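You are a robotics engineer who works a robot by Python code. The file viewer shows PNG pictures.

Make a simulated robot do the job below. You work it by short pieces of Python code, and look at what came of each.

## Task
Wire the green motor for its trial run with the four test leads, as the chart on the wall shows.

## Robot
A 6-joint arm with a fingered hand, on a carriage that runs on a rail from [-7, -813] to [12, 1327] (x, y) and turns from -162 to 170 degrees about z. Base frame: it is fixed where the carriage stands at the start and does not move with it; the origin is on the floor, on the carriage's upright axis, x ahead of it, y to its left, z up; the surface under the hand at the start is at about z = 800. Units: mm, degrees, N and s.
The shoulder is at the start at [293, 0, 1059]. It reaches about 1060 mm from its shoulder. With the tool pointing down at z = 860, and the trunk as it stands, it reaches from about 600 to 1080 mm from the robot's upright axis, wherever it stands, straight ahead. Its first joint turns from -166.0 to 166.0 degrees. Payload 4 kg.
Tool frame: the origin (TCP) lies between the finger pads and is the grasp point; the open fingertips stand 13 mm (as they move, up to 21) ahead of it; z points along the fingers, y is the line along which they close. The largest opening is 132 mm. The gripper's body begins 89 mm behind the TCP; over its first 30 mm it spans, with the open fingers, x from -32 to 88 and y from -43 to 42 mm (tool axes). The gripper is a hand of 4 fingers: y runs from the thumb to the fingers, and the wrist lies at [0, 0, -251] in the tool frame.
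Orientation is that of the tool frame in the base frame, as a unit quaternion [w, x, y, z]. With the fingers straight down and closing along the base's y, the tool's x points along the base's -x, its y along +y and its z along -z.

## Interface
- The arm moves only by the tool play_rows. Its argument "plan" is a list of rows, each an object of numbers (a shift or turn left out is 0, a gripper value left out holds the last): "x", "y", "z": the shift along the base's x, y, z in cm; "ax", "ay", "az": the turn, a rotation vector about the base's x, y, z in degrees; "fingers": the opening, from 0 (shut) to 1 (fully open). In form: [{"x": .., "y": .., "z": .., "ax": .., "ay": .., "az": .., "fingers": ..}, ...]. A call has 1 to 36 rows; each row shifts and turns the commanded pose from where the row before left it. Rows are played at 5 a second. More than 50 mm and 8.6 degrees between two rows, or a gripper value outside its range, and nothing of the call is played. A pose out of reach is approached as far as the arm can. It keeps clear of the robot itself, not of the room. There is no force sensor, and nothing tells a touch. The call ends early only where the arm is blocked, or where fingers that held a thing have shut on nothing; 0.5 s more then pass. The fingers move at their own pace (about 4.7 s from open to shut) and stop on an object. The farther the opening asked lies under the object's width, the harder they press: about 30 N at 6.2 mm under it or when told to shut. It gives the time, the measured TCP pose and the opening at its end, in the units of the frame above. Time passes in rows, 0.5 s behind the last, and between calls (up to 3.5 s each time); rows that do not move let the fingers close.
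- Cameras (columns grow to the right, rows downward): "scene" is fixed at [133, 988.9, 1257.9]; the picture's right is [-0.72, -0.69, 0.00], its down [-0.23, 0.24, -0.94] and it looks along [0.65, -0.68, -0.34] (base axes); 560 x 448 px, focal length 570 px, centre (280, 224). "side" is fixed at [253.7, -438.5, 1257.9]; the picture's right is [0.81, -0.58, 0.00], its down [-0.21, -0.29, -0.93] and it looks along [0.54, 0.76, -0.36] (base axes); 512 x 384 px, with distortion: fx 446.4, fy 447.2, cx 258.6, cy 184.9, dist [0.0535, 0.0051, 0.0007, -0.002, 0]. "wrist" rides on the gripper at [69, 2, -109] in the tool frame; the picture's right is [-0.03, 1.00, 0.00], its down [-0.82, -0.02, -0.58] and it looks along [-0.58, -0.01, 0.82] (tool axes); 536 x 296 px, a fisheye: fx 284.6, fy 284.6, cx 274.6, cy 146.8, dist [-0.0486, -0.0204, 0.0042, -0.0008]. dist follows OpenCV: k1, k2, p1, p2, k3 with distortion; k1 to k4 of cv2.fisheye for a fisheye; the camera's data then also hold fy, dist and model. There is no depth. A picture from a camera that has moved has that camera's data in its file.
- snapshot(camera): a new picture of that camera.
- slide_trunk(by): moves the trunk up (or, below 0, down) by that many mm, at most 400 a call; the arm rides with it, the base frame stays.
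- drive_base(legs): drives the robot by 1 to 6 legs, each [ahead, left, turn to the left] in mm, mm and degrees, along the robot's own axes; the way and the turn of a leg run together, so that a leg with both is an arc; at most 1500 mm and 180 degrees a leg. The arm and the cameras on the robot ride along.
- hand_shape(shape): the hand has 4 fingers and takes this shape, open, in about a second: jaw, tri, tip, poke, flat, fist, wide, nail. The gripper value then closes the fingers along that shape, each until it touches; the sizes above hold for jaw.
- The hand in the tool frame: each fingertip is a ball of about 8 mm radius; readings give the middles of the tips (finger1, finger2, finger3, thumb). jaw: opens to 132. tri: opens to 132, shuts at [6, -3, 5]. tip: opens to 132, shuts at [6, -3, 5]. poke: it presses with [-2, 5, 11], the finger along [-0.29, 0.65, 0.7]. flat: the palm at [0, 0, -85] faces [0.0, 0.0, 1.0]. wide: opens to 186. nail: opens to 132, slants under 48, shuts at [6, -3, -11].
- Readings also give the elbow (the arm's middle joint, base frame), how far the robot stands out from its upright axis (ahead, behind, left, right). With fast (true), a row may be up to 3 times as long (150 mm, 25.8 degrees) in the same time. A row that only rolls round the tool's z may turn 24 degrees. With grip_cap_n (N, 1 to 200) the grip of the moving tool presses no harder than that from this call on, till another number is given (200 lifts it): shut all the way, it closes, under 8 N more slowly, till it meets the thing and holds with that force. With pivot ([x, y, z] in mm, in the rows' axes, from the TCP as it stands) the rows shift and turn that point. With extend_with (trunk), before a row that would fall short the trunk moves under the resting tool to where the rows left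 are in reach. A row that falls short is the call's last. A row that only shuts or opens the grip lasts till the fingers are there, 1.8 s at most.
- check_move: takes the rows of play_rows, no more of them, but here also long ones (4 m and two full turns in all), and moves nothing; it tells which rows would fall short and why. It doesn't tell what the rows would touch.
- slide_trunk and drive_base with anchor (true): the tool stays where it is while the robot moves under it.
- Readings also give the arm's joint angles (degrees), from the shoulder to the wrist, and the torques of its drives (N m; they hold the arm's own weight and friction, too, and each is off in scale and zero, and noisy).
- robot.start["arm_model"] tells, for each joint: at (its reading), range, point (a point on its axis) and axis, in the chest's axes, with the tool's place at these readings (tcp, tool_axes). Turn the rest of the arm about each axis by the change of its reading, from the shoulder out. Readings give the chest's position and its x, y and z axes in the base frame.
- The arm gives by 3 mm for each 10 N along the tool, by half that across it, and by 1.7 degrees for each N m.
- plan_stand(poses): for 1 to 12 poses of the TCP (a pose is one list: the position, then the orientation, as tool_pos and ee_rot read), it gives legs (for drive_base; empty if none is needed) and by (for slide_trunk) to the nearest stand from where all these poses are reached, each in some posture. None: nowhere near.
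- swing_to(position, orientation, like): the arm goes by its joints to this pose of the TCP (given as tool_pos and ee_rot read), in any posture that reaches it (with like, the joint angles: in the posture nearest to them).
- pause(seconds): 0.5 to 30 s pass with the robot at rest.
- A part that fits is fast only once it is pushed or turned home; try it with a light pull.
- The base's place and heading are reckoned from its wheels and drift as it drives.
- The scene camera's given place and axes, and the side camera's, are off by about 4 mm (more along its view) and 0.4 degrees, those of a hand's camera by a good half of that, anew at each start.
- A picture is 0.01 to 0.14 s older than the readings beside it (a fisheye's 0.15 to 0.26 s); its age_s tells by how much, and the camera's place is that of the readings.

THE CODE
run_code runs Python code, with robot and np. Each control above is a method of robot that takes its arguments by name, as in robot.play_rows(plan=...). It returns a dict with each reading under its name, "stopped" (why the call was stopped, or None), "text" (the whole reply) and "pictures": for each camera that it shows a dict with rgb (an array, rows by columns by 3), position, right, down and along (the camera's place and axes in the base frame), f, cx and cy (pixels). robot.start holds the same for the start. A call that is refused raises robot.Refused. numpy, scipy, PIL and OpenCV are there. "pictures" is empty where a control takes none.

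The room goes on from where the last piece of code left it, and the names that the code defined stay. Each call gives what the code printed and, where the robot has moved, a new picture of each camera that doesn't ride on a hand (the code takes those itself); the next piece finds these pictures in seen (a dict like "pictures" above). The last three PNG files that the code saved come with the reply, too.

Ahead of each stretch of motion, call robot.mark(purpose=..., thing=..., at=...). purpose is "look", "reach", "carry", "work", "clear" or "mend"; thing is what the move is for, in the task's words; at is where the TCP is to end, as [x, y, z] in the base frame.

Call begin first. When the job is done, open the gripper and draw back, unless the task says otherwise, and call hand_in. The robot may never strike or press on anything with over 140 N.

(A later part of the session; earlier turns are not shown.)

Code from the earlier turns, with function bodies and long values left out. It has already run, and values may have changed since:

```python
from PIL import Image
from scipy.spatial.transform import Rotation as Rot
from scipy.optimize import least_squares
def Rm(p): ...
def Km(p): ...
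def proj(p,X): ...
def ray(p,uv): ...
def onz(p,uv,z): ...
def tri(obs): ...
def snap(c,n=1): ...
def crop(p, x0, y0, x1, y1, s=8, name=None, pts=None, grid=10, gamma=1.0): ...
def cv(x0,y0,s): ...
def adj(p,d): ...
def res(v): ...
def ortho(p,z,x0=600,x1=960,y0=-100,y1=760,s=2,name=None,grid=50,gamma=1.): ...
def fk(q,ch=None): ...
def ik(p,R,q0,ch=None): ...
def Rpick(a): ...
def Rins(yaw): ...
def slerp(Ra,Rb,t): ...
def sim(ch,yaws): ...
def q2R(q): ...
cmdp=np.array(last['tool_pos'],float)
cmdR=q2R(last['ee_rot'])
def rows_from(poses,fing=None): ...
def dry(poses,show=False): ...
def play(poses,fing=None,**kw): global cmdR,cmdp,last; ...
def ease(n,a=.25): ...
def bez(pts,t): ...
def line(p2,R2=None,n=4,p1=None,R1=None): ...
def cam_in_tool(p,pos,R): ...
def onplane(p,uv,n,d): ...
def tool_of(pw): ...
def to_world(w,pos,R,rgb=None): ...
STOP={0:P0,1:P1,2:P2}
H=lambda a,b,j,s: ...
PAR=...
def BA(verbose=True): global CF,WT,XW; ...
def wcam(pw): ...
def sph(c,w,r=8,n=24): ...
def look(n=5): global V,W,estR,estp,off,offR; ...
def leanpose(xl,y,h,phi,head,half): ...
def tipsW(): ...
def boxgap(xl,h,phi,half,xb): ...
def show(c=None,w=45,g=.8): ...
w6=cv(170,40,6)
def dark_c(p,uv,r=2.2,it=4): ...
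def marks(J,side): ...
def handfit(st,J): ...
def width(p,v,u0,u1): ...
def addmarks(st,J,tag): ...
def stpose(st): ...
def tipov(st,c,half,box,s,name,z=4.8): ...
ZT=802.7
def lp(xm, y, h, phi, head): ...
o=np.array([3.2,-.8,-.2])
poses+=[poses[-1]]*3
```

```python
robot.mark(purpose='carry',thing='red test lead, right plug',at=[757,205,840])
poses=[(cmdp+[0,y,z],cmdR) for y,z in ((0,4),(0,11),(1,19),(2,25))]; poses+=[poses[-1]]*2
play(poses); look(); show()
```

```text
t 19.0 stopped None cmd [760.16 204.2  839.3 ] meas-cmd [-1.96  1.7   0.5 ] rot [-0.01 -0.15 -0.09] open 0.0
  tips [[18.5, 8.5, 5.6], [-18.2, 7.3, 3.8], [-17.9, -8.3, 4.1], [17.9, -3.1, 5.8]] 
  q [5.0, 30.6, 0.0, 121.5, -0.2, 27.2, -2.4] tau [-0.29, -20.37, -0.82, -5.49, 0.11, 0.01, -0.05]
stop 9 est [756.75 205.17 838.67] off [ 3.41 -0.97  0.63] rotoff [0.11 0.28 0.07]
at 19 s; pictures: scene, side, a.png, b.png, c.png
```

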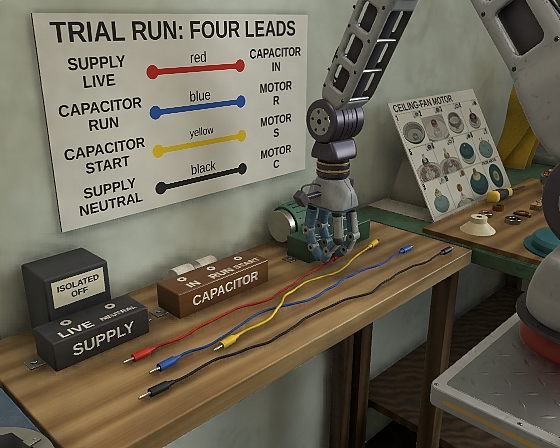

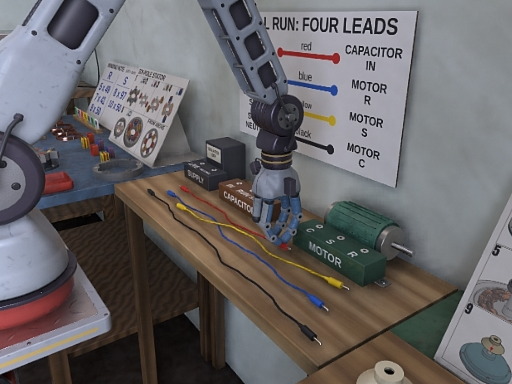

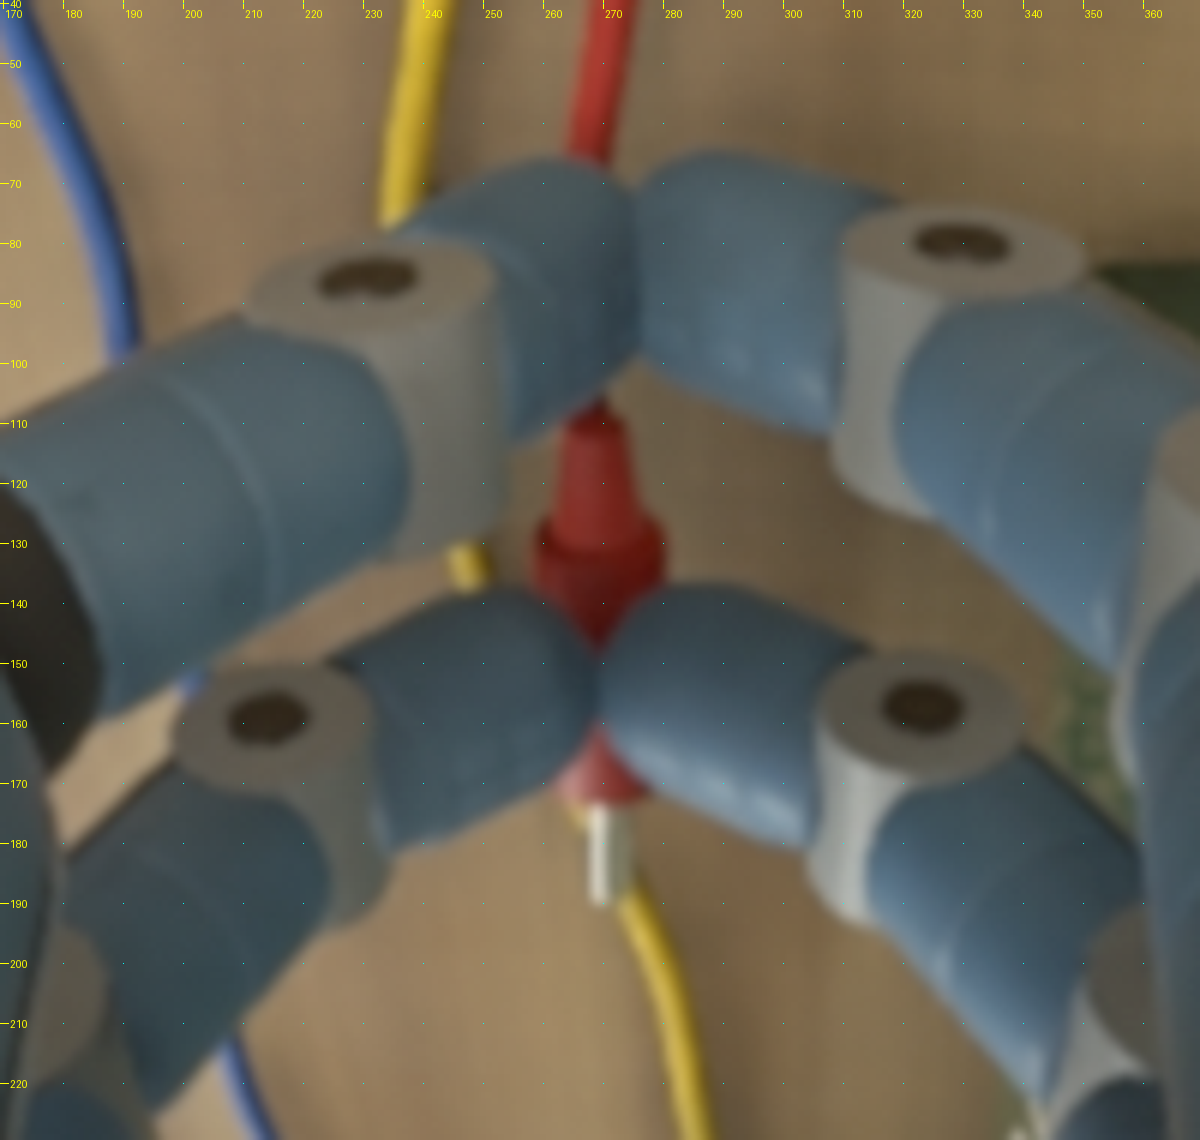

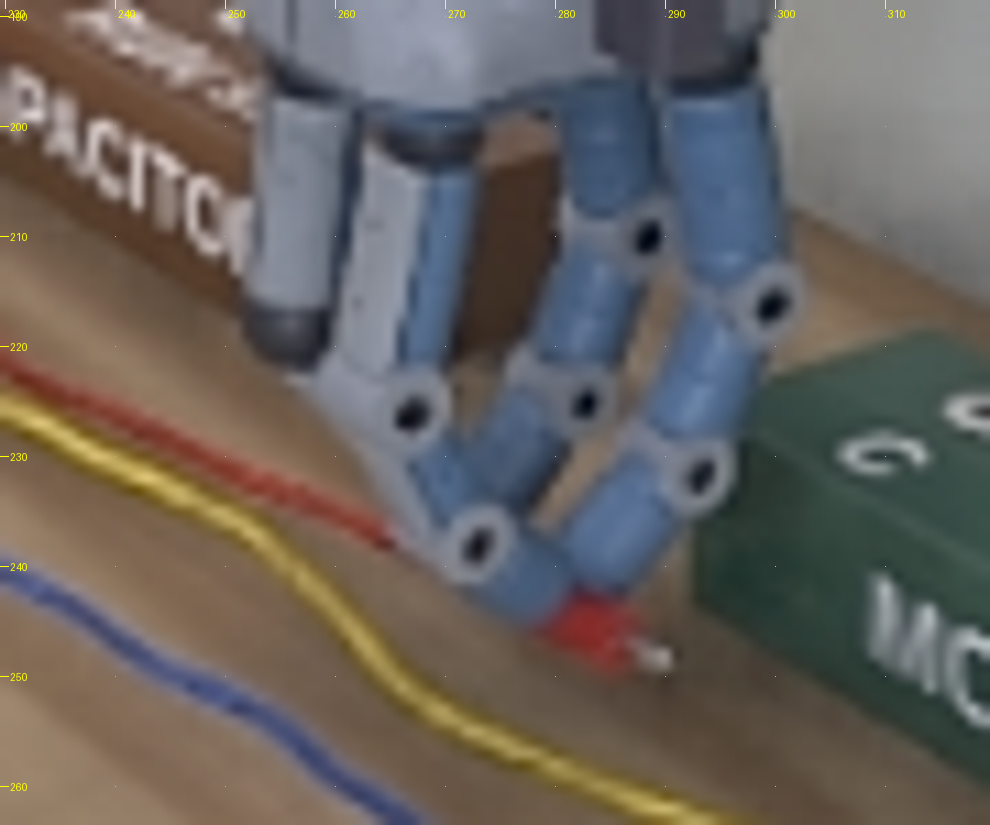

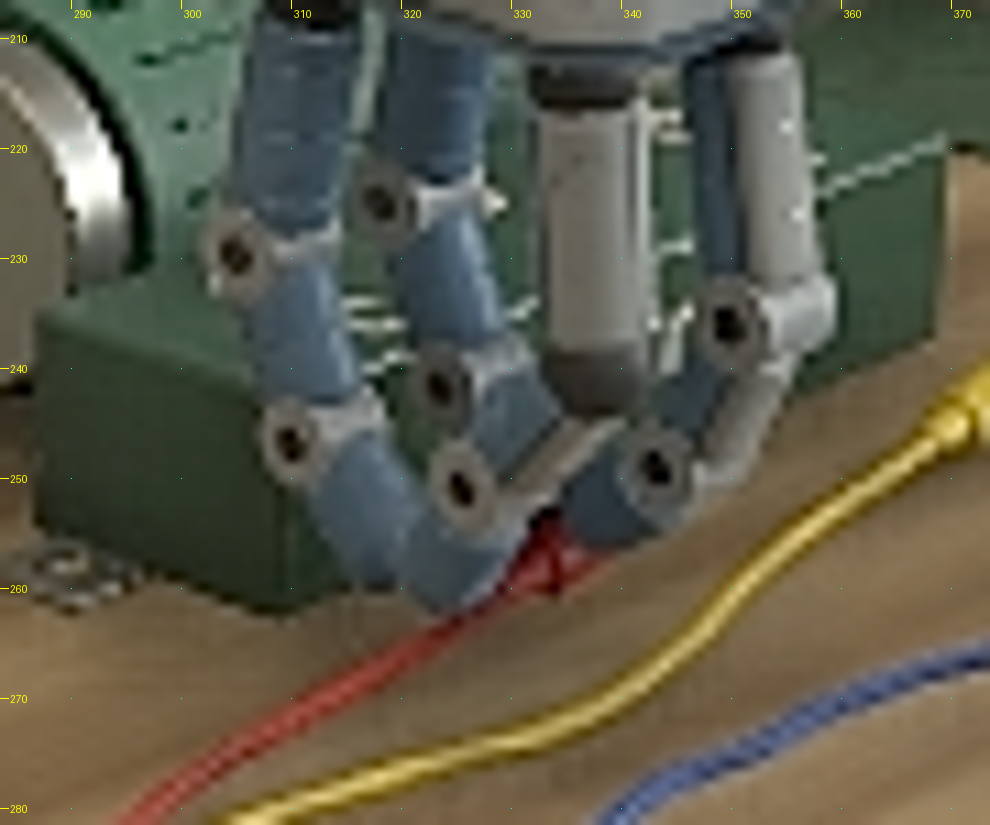

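```python
last=robot.pause(seconds=0.5); print(last['text']); look(); show()
```

```text
clock: 19.5
tool_pos: [758.3, 206.0, 839.8]
ee_rot: [0.004, 0.723, 0.691, 0.004]
opening: 0.0
shape: jaw
fingertips: [[18.5, 8.5, 5.6], [-18.2, 7.3, 3.8], [-17.9, -8.3, 4.1], [18.2, -3.9, 5.5]]
joint angles: [5.0, 30.6, 0.0, 121.4, -0.2, 27.2, -2.4]
joint torques: [0.2, -20.7, -0.94, -5.45, 0.07, 0.06, -0.07]
elbow: [546.4, 223.7, 1408.3]
trunk travel left (down, up): [-374.0, 254.0]
robot x, y, heading: [4.6, 246.1, -0.0]
stands out: [808.0, 300.0, 1310.0, 1292.0]
chest position: [294.6, 248.0, 1058.9]
chest axes: [[1.0, -0.0024, 0.0], [0.0024, 1.0, 0.0], [0.0, 0.0, 1.0]]
stop 10 est [756.87 205.17 838.67] off [ 3.29 -0.97  0.63] rotoff [0.11 0.29 0.07]
at 19 s; pictures: scene, side, a.png, b.png, c.png
```

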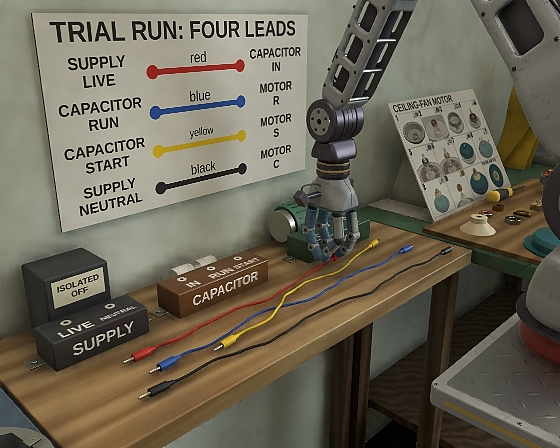

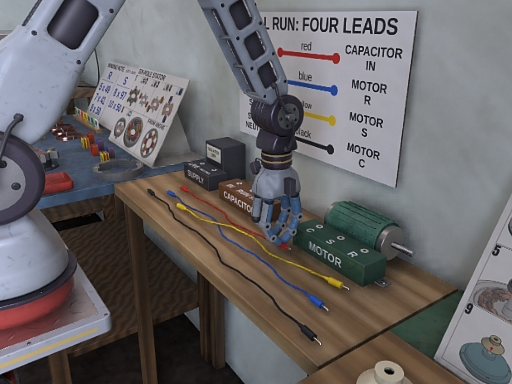

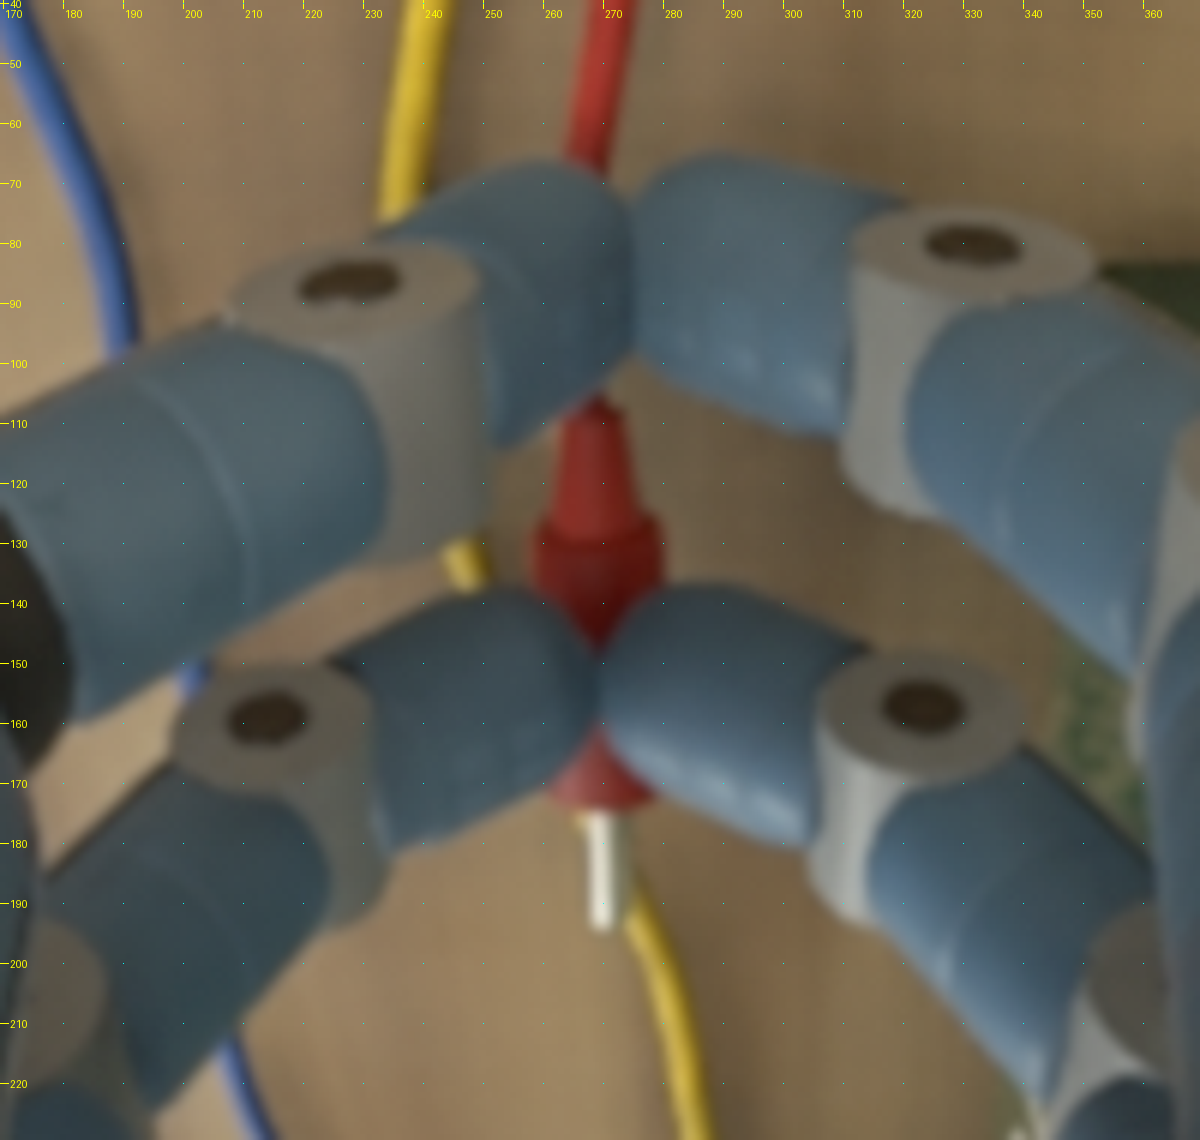

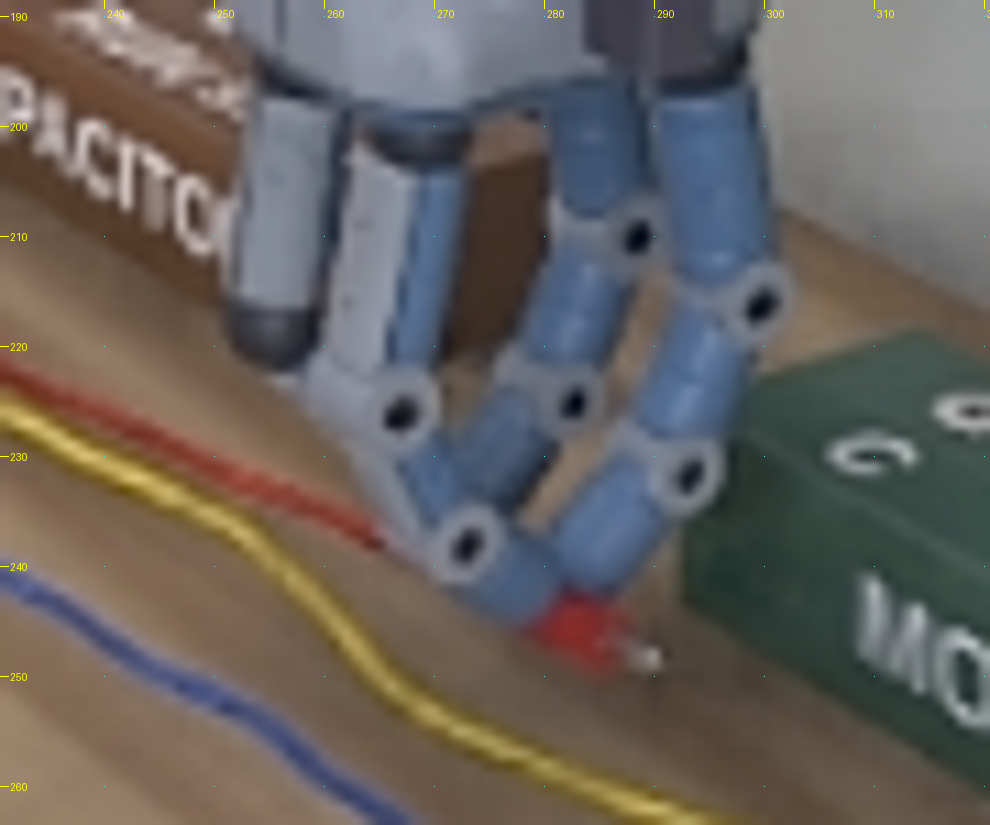

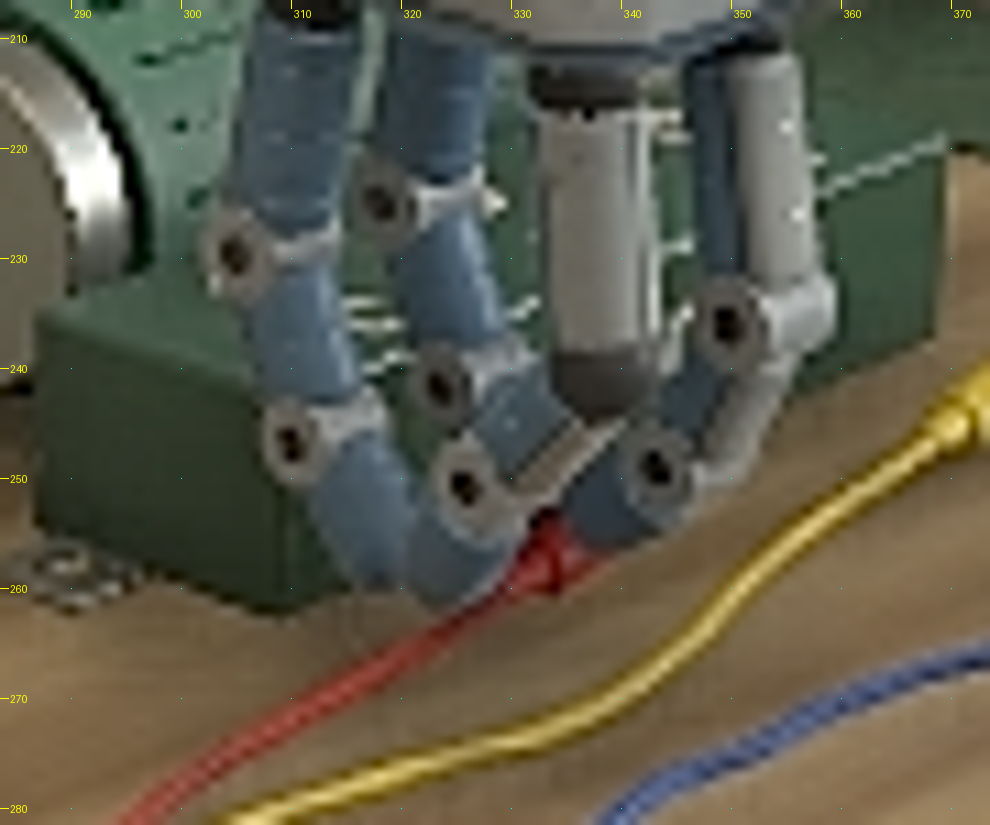

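```python
def plugfit_print(st,obs):
    S=STOP[st];p,R=tool_of(S['wrist']);
    for nm,o in obs.items():
        L=[]
        for c,XY in o.items():
            if c=='wrist': L.append((wcam(S['wrist']),np.array(w6(*XY))))
            else:
                u,v=proj(CF[c],p)[0].astype(int); L.append((CF[c],np.array(cv(u-45,v-45,11)(*XY))))
        X,e=tri(L); print(st,nm,R.T@(X-p),e)
plugfit_print(7,dict(tip=dict(wrist=(604,912),side=(672,660))))
plugfit_print(8,dict(tip=dict(wrist=(568,920),side=(647,660))))
plugfit_print(9,dict(tip=dict(wrist=(610,902),side=(670,662)),rear=dict(wrist=(600,535),scene=(548,566))))
plugfit_print(10,dict(tip=dict(wrist=(610,926),side=(659,662)),rear=dict(wrist=(598,528),scene=(548,566))))
crop(V['scene'],310,235,350,275,24,'a.png',gamma=.6,grid=5);crop(V['side'],260,225,300,260,24,'b.png',gamma=.6,grid=5);crop(STOP[8]['scene'],310,245,350,285,24,'c.png',gamma=.6,grid=5)
```

```text
7 tip [-50.53  -0.78   8.72] [array([1. , 0.6]), array([-0.3,  0.1])]
8 tip [-50.35  -4.68   7.78] [array([0.4, 0.2]), array([-0.1,  0. ])]
9 tip [-49.09  -0.43   8.83] [array([0.6, 0.3]), array([-0.2,  0.1])]
9 rear [-11.27  -0.81  15.2 ] [array([-0.3,  0.5]), array([-0.2,  0.1])]
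10 tip [-50.72  -1.03   7.63] [array([-0.4, -0.2]), array([ 0.1, -0.1])]
10 rear [-10.74  -1.1   15.11] [array([-0.6,  1. ]), array([-0.3,  0.1])]
at 19 s; pictures: a.png, b.png, c.png
```

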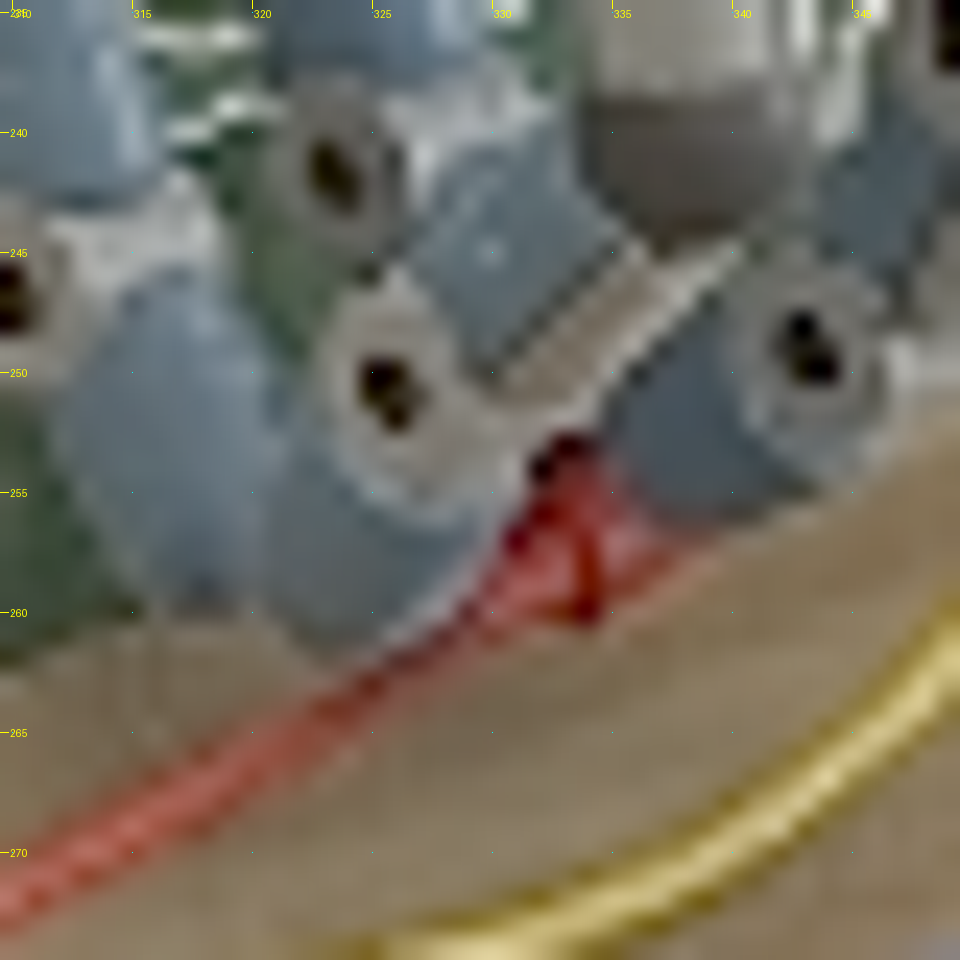

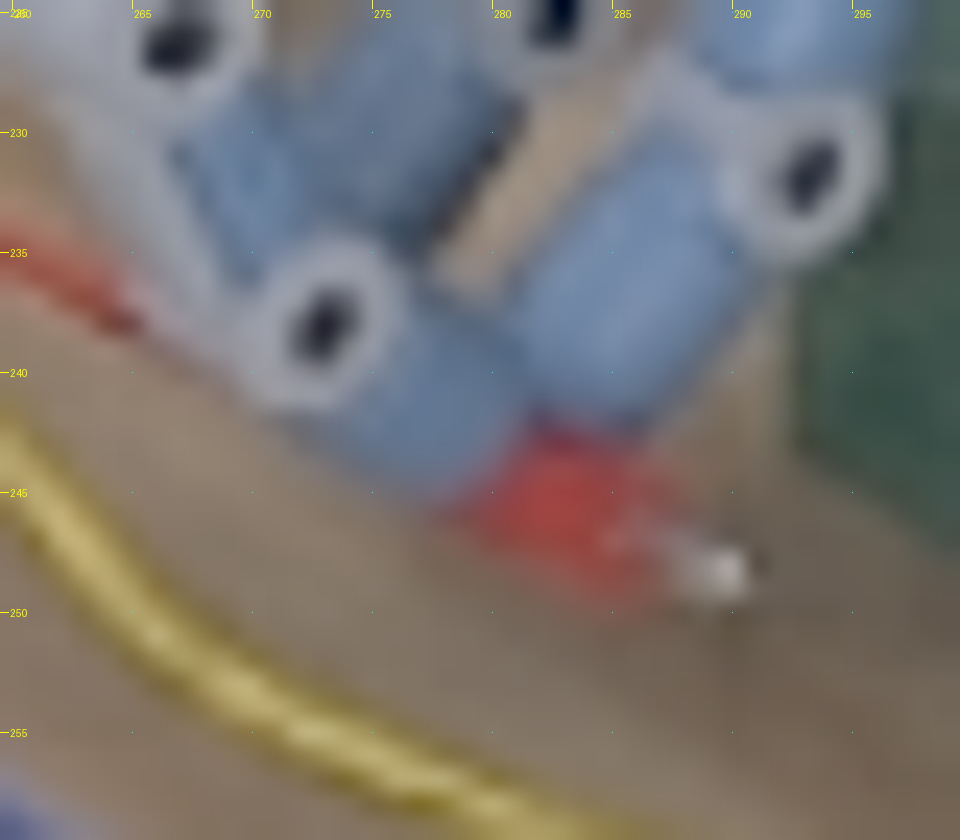

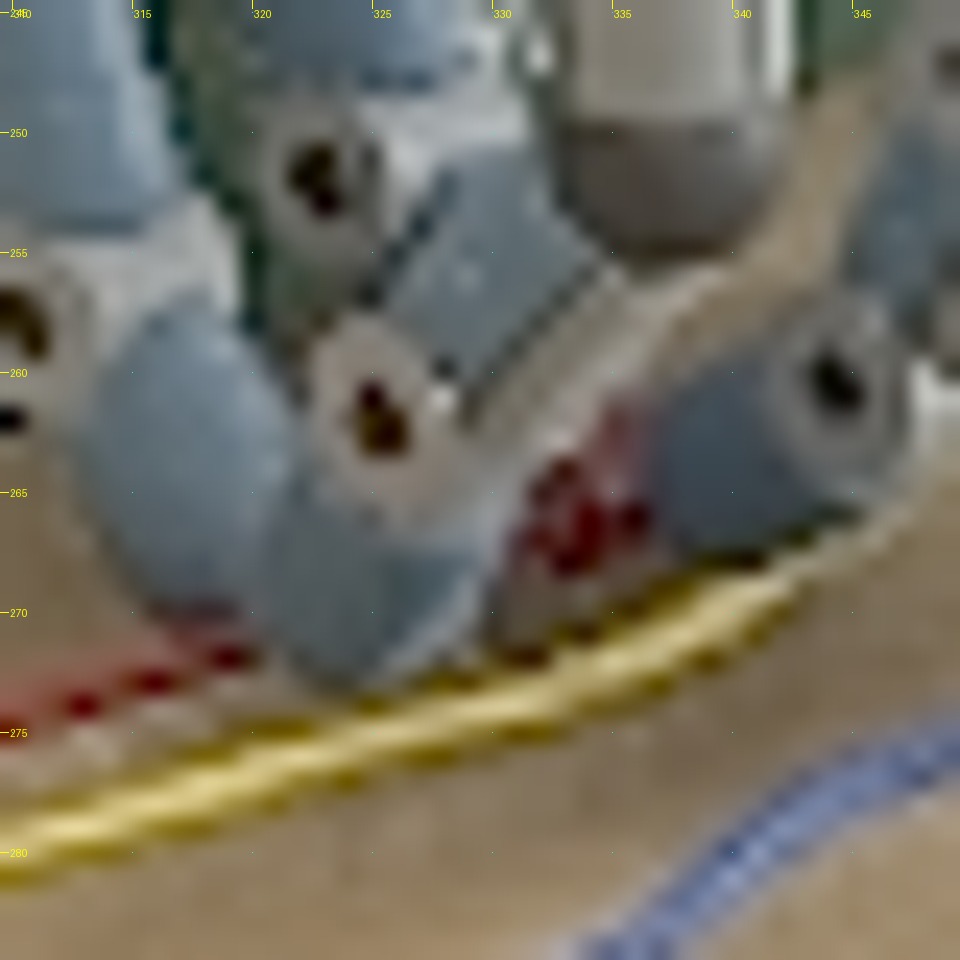

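```python
LP,LB,LR=16.5,26.3,10.
def plugwire(face,a,n=14):
    a=np.array(a,float);a/=np.linalg.norm(a); e=np.cross(a,[.3,.5,.8]);e/=np.linalg.norm(e);f=np.cross(a,e)
    C=lambda c,r:[c+r*(e*np.cos(t)+f*np.sin(t)) for t in np.linspace(0,2*np.pi,n,endpoint=False)]
    return np.array(C(face,6)+C(face-a*LB,6)+[face+a*LP,face+a*LP/2,face-a*(LB+LR)])
def wristfeat(face,a):
    # tip, near rim of face, near rim of rear, relief end   (tool frame)
    a=a/np.linalg.norm(a); v=WT['position']-face; up=v-a*(v@a); up/=np.linalg.norm(up)
    return proj(WT,[face+a*LP,face+up*6,face-a*LB+up*6,face-a*(LB+LR)])
def mk(x,y,z,pit,yaw):
    a=np.array([-1,np.tan(np.radians(yaw)),np.tan(np.radians(pit))]);a/=np.linalg.norm(a); return np.array([x,y,z])+a*15,a
print('st7',wristfeat(*mk(-18,-1.5,8.8,0,0))[:,1],[w6(0,Y)[1] for Y in (916,828,585,445)])
for st,Ys in ((8,(923,831,582,445)),(10,(930,810,541,410))):
  for z in (8,10,12,14,16):
    vs=np.array([w6(0,Y)[1] for Y in Ys])
    s=least_squares(lambda q:wristfeat(*mk(q[0],-.5,z,q[1],0))[:,1]-vs,[-18,0]); print(st,z,s.x,s.fun)
    if st==10 and z in (10,14):
        Wp=estp+plugwire(*mk(s.x[0],-.5,z,s.x[1],0))@estR.T
        ims=[crop(V['scene'],320,240,350,270,22,None,gamma=.6,grid=5,pts=proj(CF['scene'],Wp)),crop(V['side'],267,228,297,258,22,None,gamma=.6,grid=5,pts=proj(CF['side'],Wp))]
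        Image.fromarray(np.hstack([np.array(i) for i in ims])).save('a.png' if z==10 else 'b.png')
Image.fromarray(np.hstack([np.array(crop(STOP[s_]['wrist'],245,95,295,205,8,None,gamma=.6)) for s_ in (7,8,9,10)])).save('c.png')
```

```text
st7 [190.75 176.35 134.73 110.34] [192.16666666666666, 177.5, 137.0, 113.66666666666667]
8 8 [-18.95  -0.31] [-0.32  0.7   0.65 -0.95]
8 10 [-20.41  -1.45] [-0.2   0.46  0.45 -0.66]
8 12 [-21.87  -2.6 ] [-0.08  0.22  0.27 -0.37]
8 14 [-23.34  -3.77] [ 0.02 -0.03  0.09 -0.07]
8 16 [-24.8   -4.95] [ 0.12 -0.27 -0.09  0.22]
10 8 [-16.51  -6.51] [-0.61  1.66  0.72 -1.59]
10 10 [-17.93  -7.94] [-0.47  1.35  0.5  -1.24]
10 12 [-19.35  -9.39] [-0.35  1.04  0.29 -0.88]
10 14 [-20.77 -10.87] [-0.24  0.72  0.1  -0.51]
10 16 [-22.19 -12.38] [-0.15  0.4  -0.09 -0.13]
at 19 s; pictures: a.png, b.png, c.png
```

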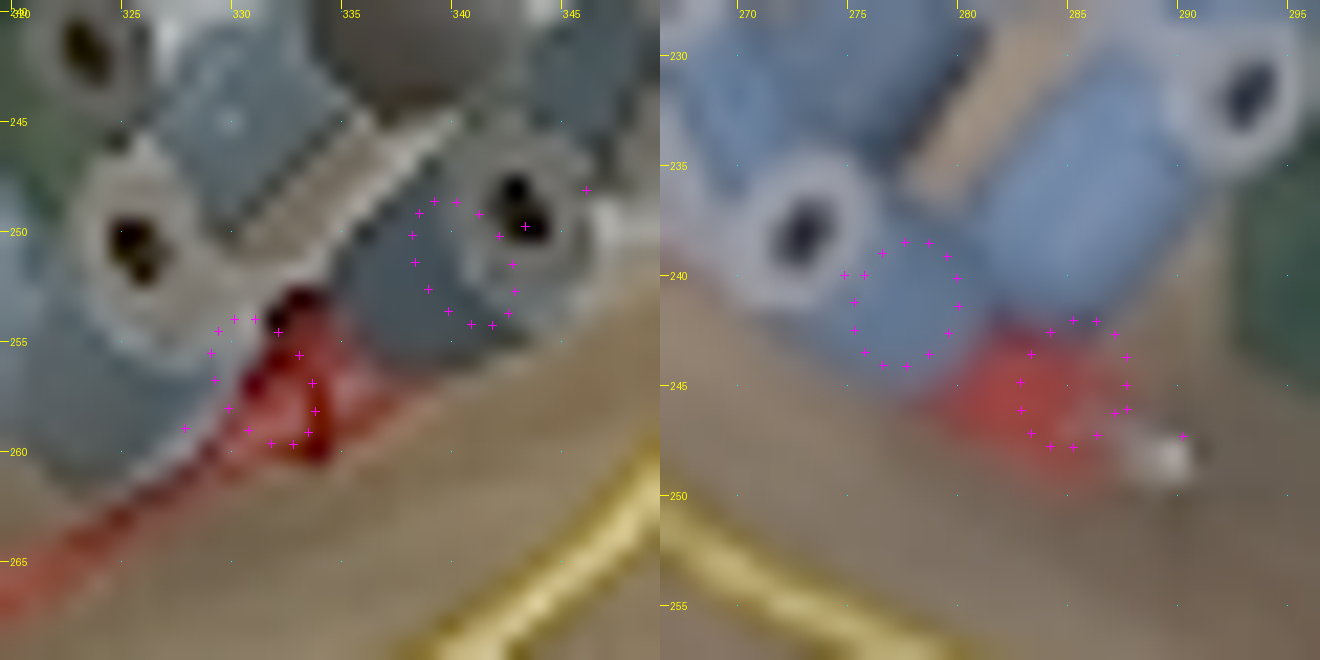

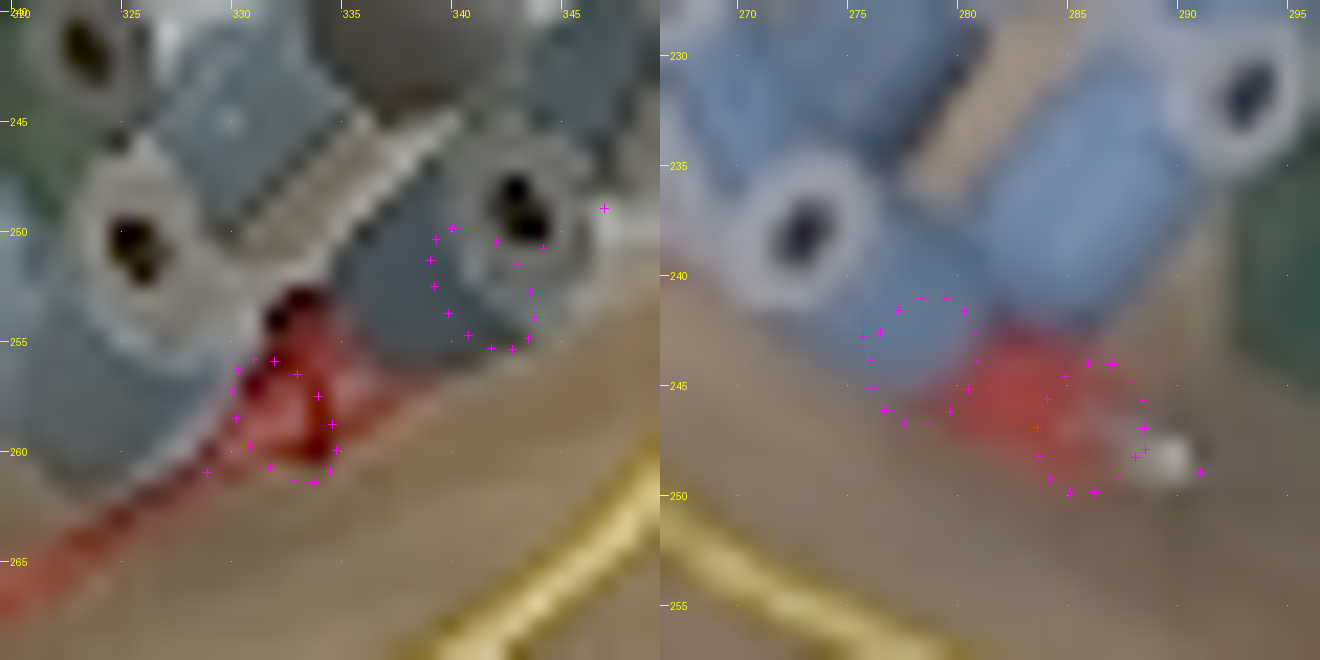

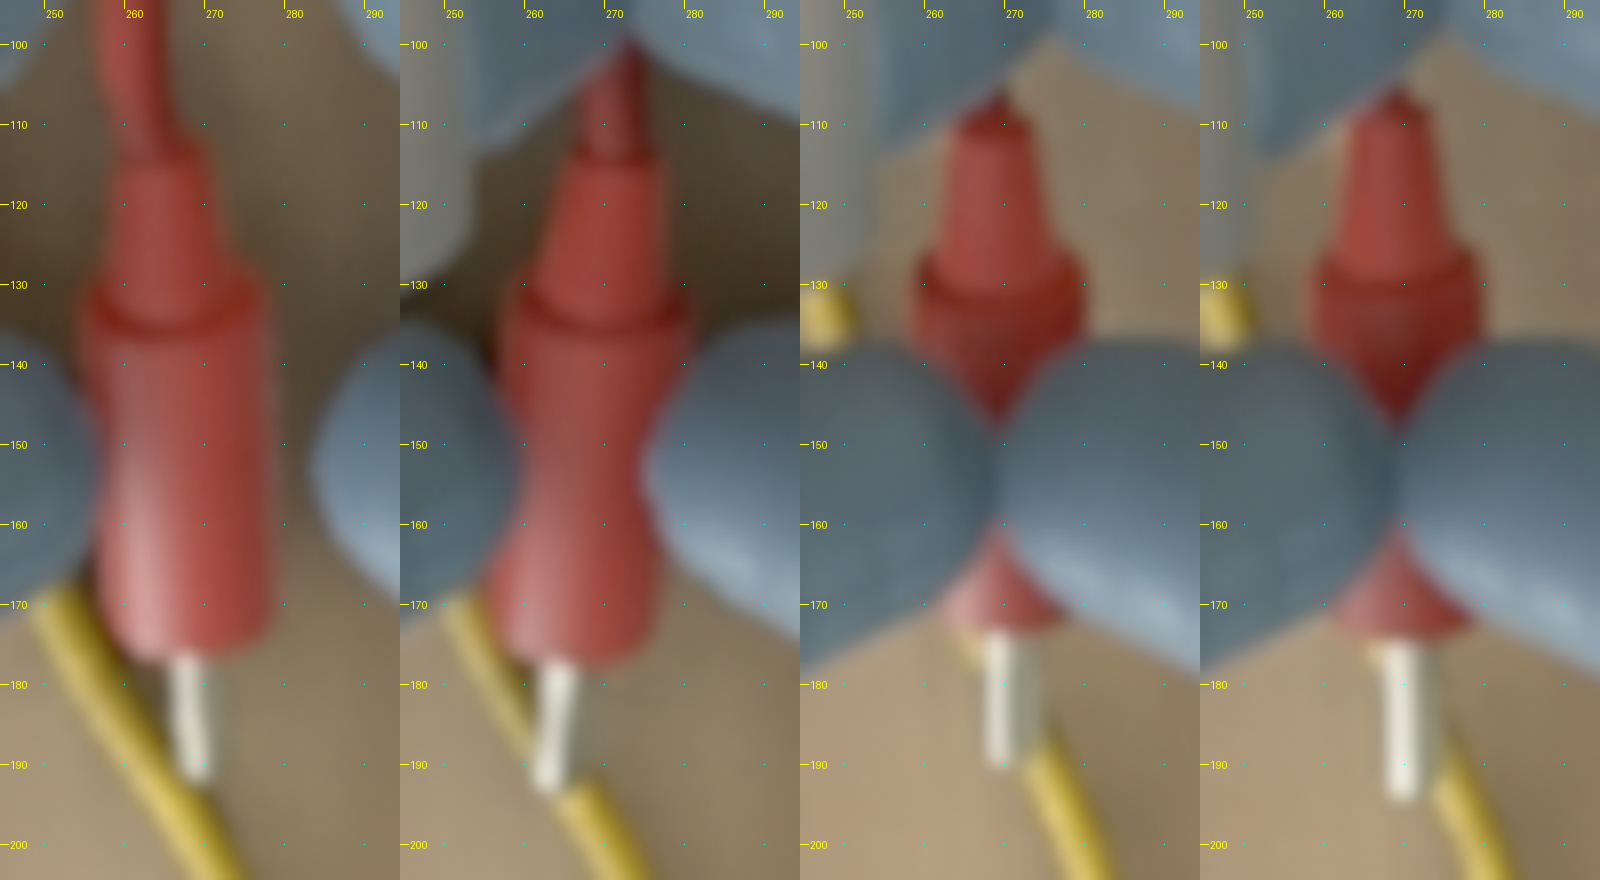

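```python
robot.mark(purpose='mend',thing='red test lead, right plug',at=[779,246,824])
poses=[(np.array(p)+off,cmdR) for p in [(759,213,836),(763,227,832),(768,240,829),(775,245,826),(779,246,824)]]
play(poses); look(); show()
```

```text
t 21.1 stopped None cmd [782.29 245.03 824.63] meas-cmd [0.71 0.87 0.07] rot [-0.01 -0.15 -0.09] open 0.1
  tips [[17.3, 7.7, 4.8], [-18.2, 7.3, 3.8], [-17.9, -8.3, 4.1], [17.2, -4.0, 4.4]] 
  q [-0.1, 34.0, 0.0, 117.7, -0.4, 27.6, 2.8] tau [0.0, -22.12, -0.88, -5.78, 0.12, -0.01, -0.02]
stop 11 est [781.54 245.43 824.06] off [ 0.75 -0.4   0.57] rotoff [0.18 0.21 0.05]
at 21 s; pictures: scene, side, a.png, b.png, c.png
```

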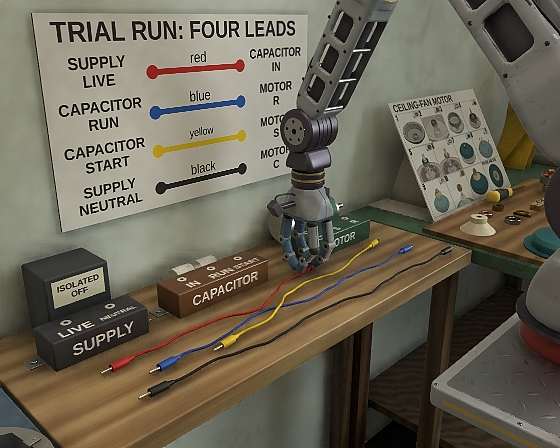

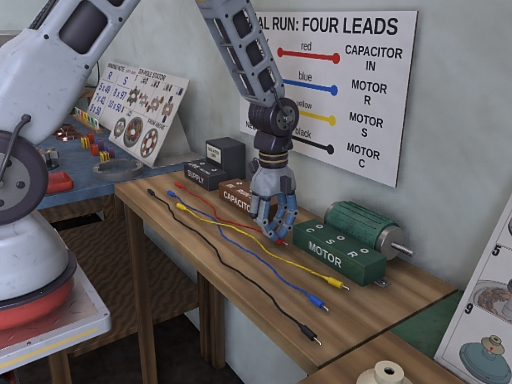

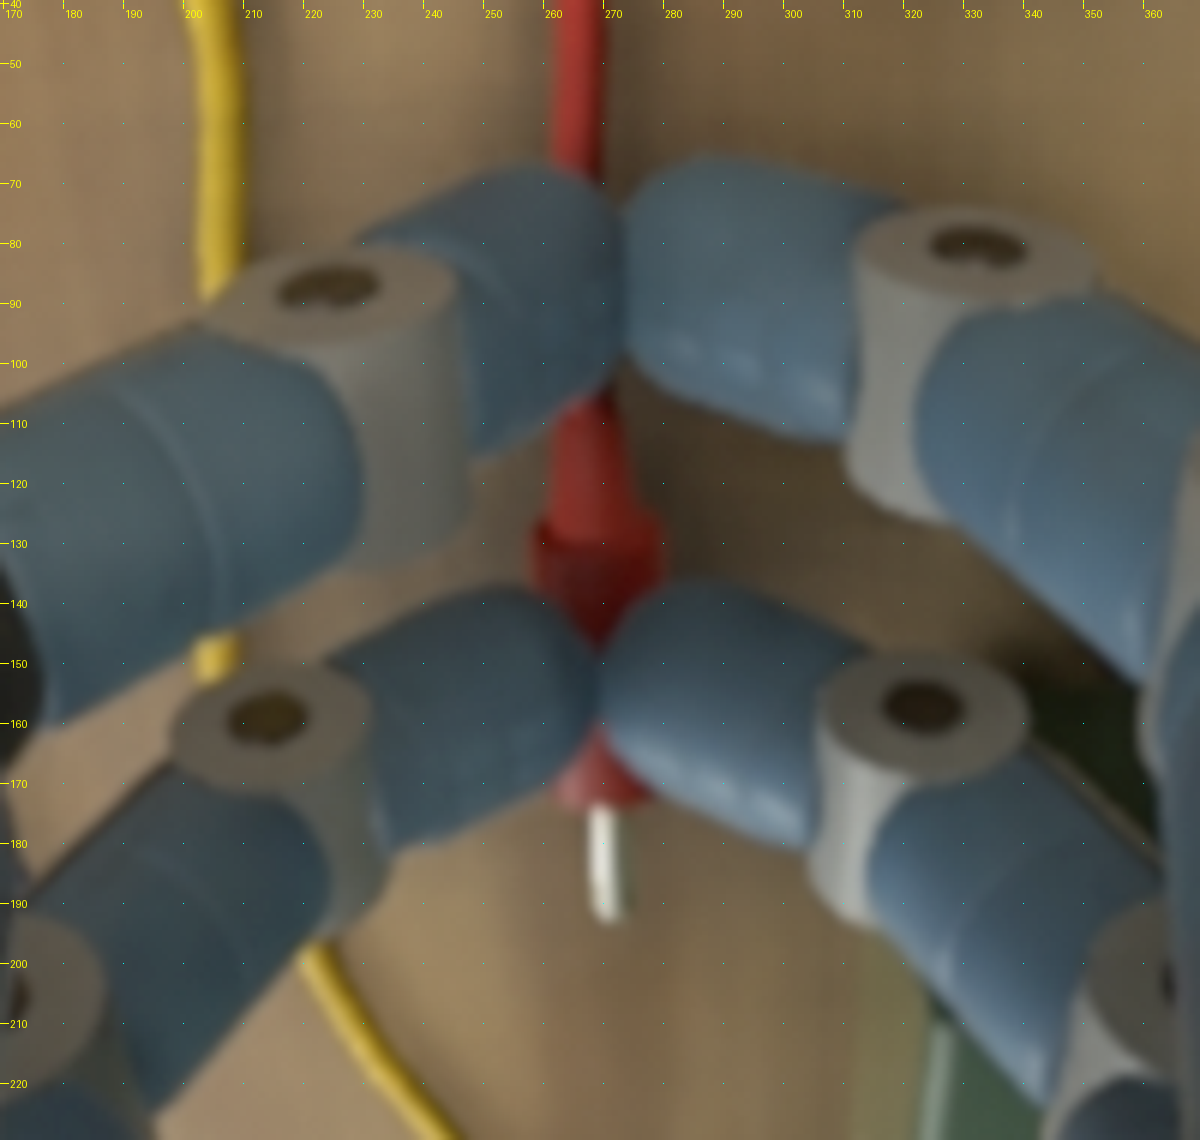

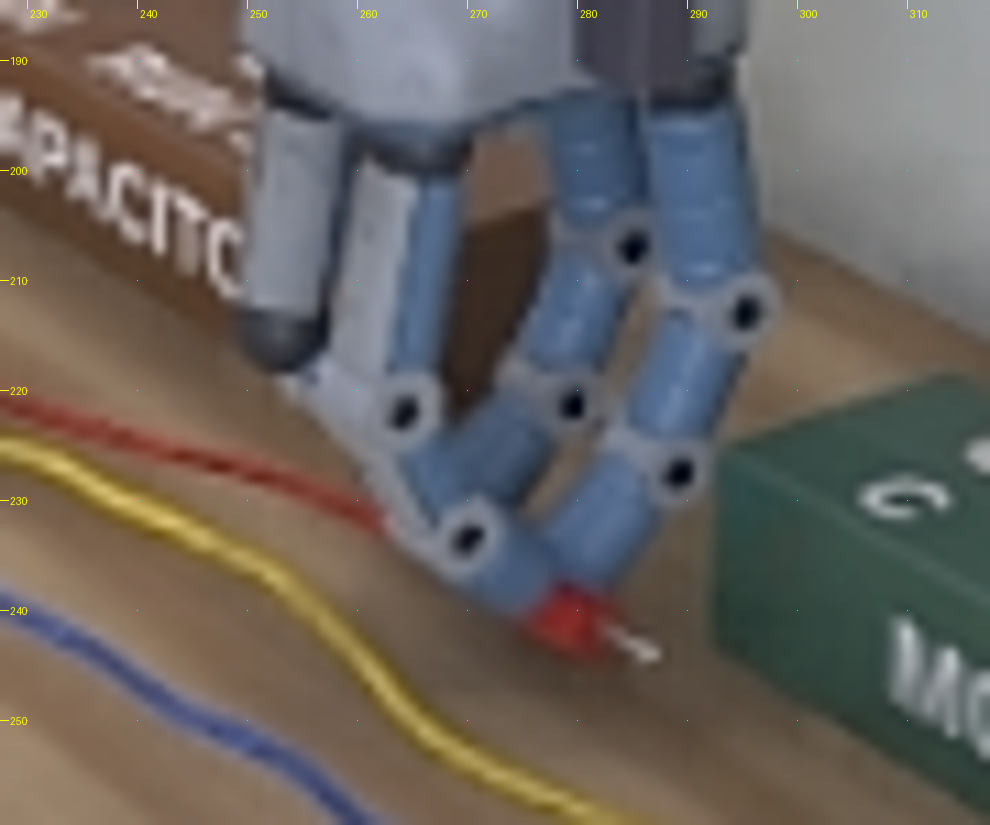

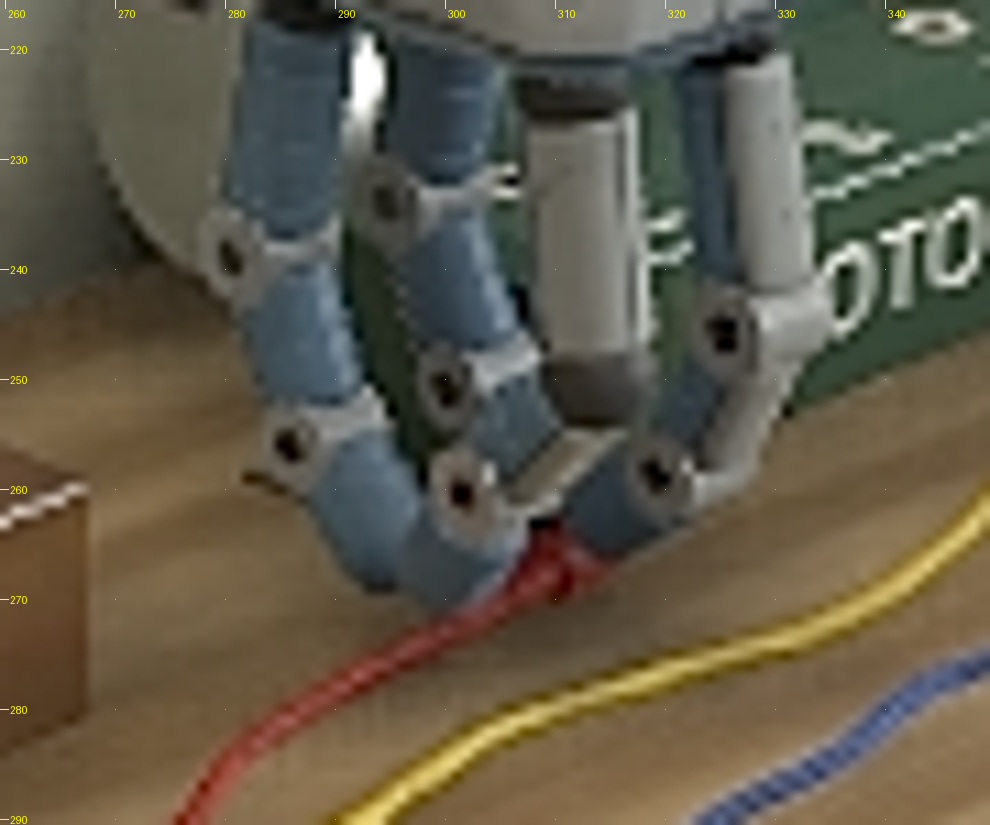

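```python
robot.mark(purpose='mend',thing='red test lead, right plug',at=[781,245,838])
poses=[(cmdp+[0,0,z],cmdR) for z in (-1,-1,3,9,14)]
play(poses,30/132)
last=robot.hand_shape(shape='nail'); print(last['text'])
look(); show()
ortho(W,808.7,735,815,180,290,10,'a.png',10,gamma=.7)
```

```text
t 22.6 stopped None cmd [782.29 245.03 838.63] meas-cmd [-2.79 -1.63  0.17] rot [-0.01 -0.15 -0.09] open 31.1
  tips [[18.6, 24.0, 5.9], [-17.2, 22.8, 5.2], [-17.8, -22.7, 5.0], [17.8, -24.1, 4.4]] 
  q [0.1, 32.2, 0.0, 118.0, -0.3, 29.1, 2.5] tau [0.16, -22.51, -1.16, -5.86, 0.14, 0.04, -0.11]
clock: 23.5
tool_pos: [779.8, 243.2, 839.1]
ee_rot: [0.004, 0.723, 0.691, 0.004]
opening: 122.2
shape: nail
fingertips: [[18.1, 72.9, 5.3], [-18.3, 73.0, 4.9], [-17.6, -72.5, 5.6], [18.2, -73.2, 5.9]]
joint angles: [0.2, 32.2, 0.0, 117.9, -0.3, 29.2, 2.5]
joint torques: [0.1, -21.7, -0.71, -5.8, 0.08, 0.02, -0.09]
elbow: [554.6, 246.4, 1395.6]
trunk travel left (down, up): [-374.0, 254.0]
robot x, y, heading: [4.6, 246.1, -0.0]
stands out: [862.0, 300.0, 1310.0, 1292.0]
chest position: [294.6, 248.0, 1058.9]
chest axes: [[1.0, -0.0024, 0.0], [0.0024, 1.0, 0.0], [0.0, 0.0, 1.0]]
stop 12 est [778.61 243.39 838.58] off [3.68 1.65 0.05] rotoff [0.2  0.33 0.1 ]
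at 24 s; pictures: scene, side, b.png, c.png, a.png
```

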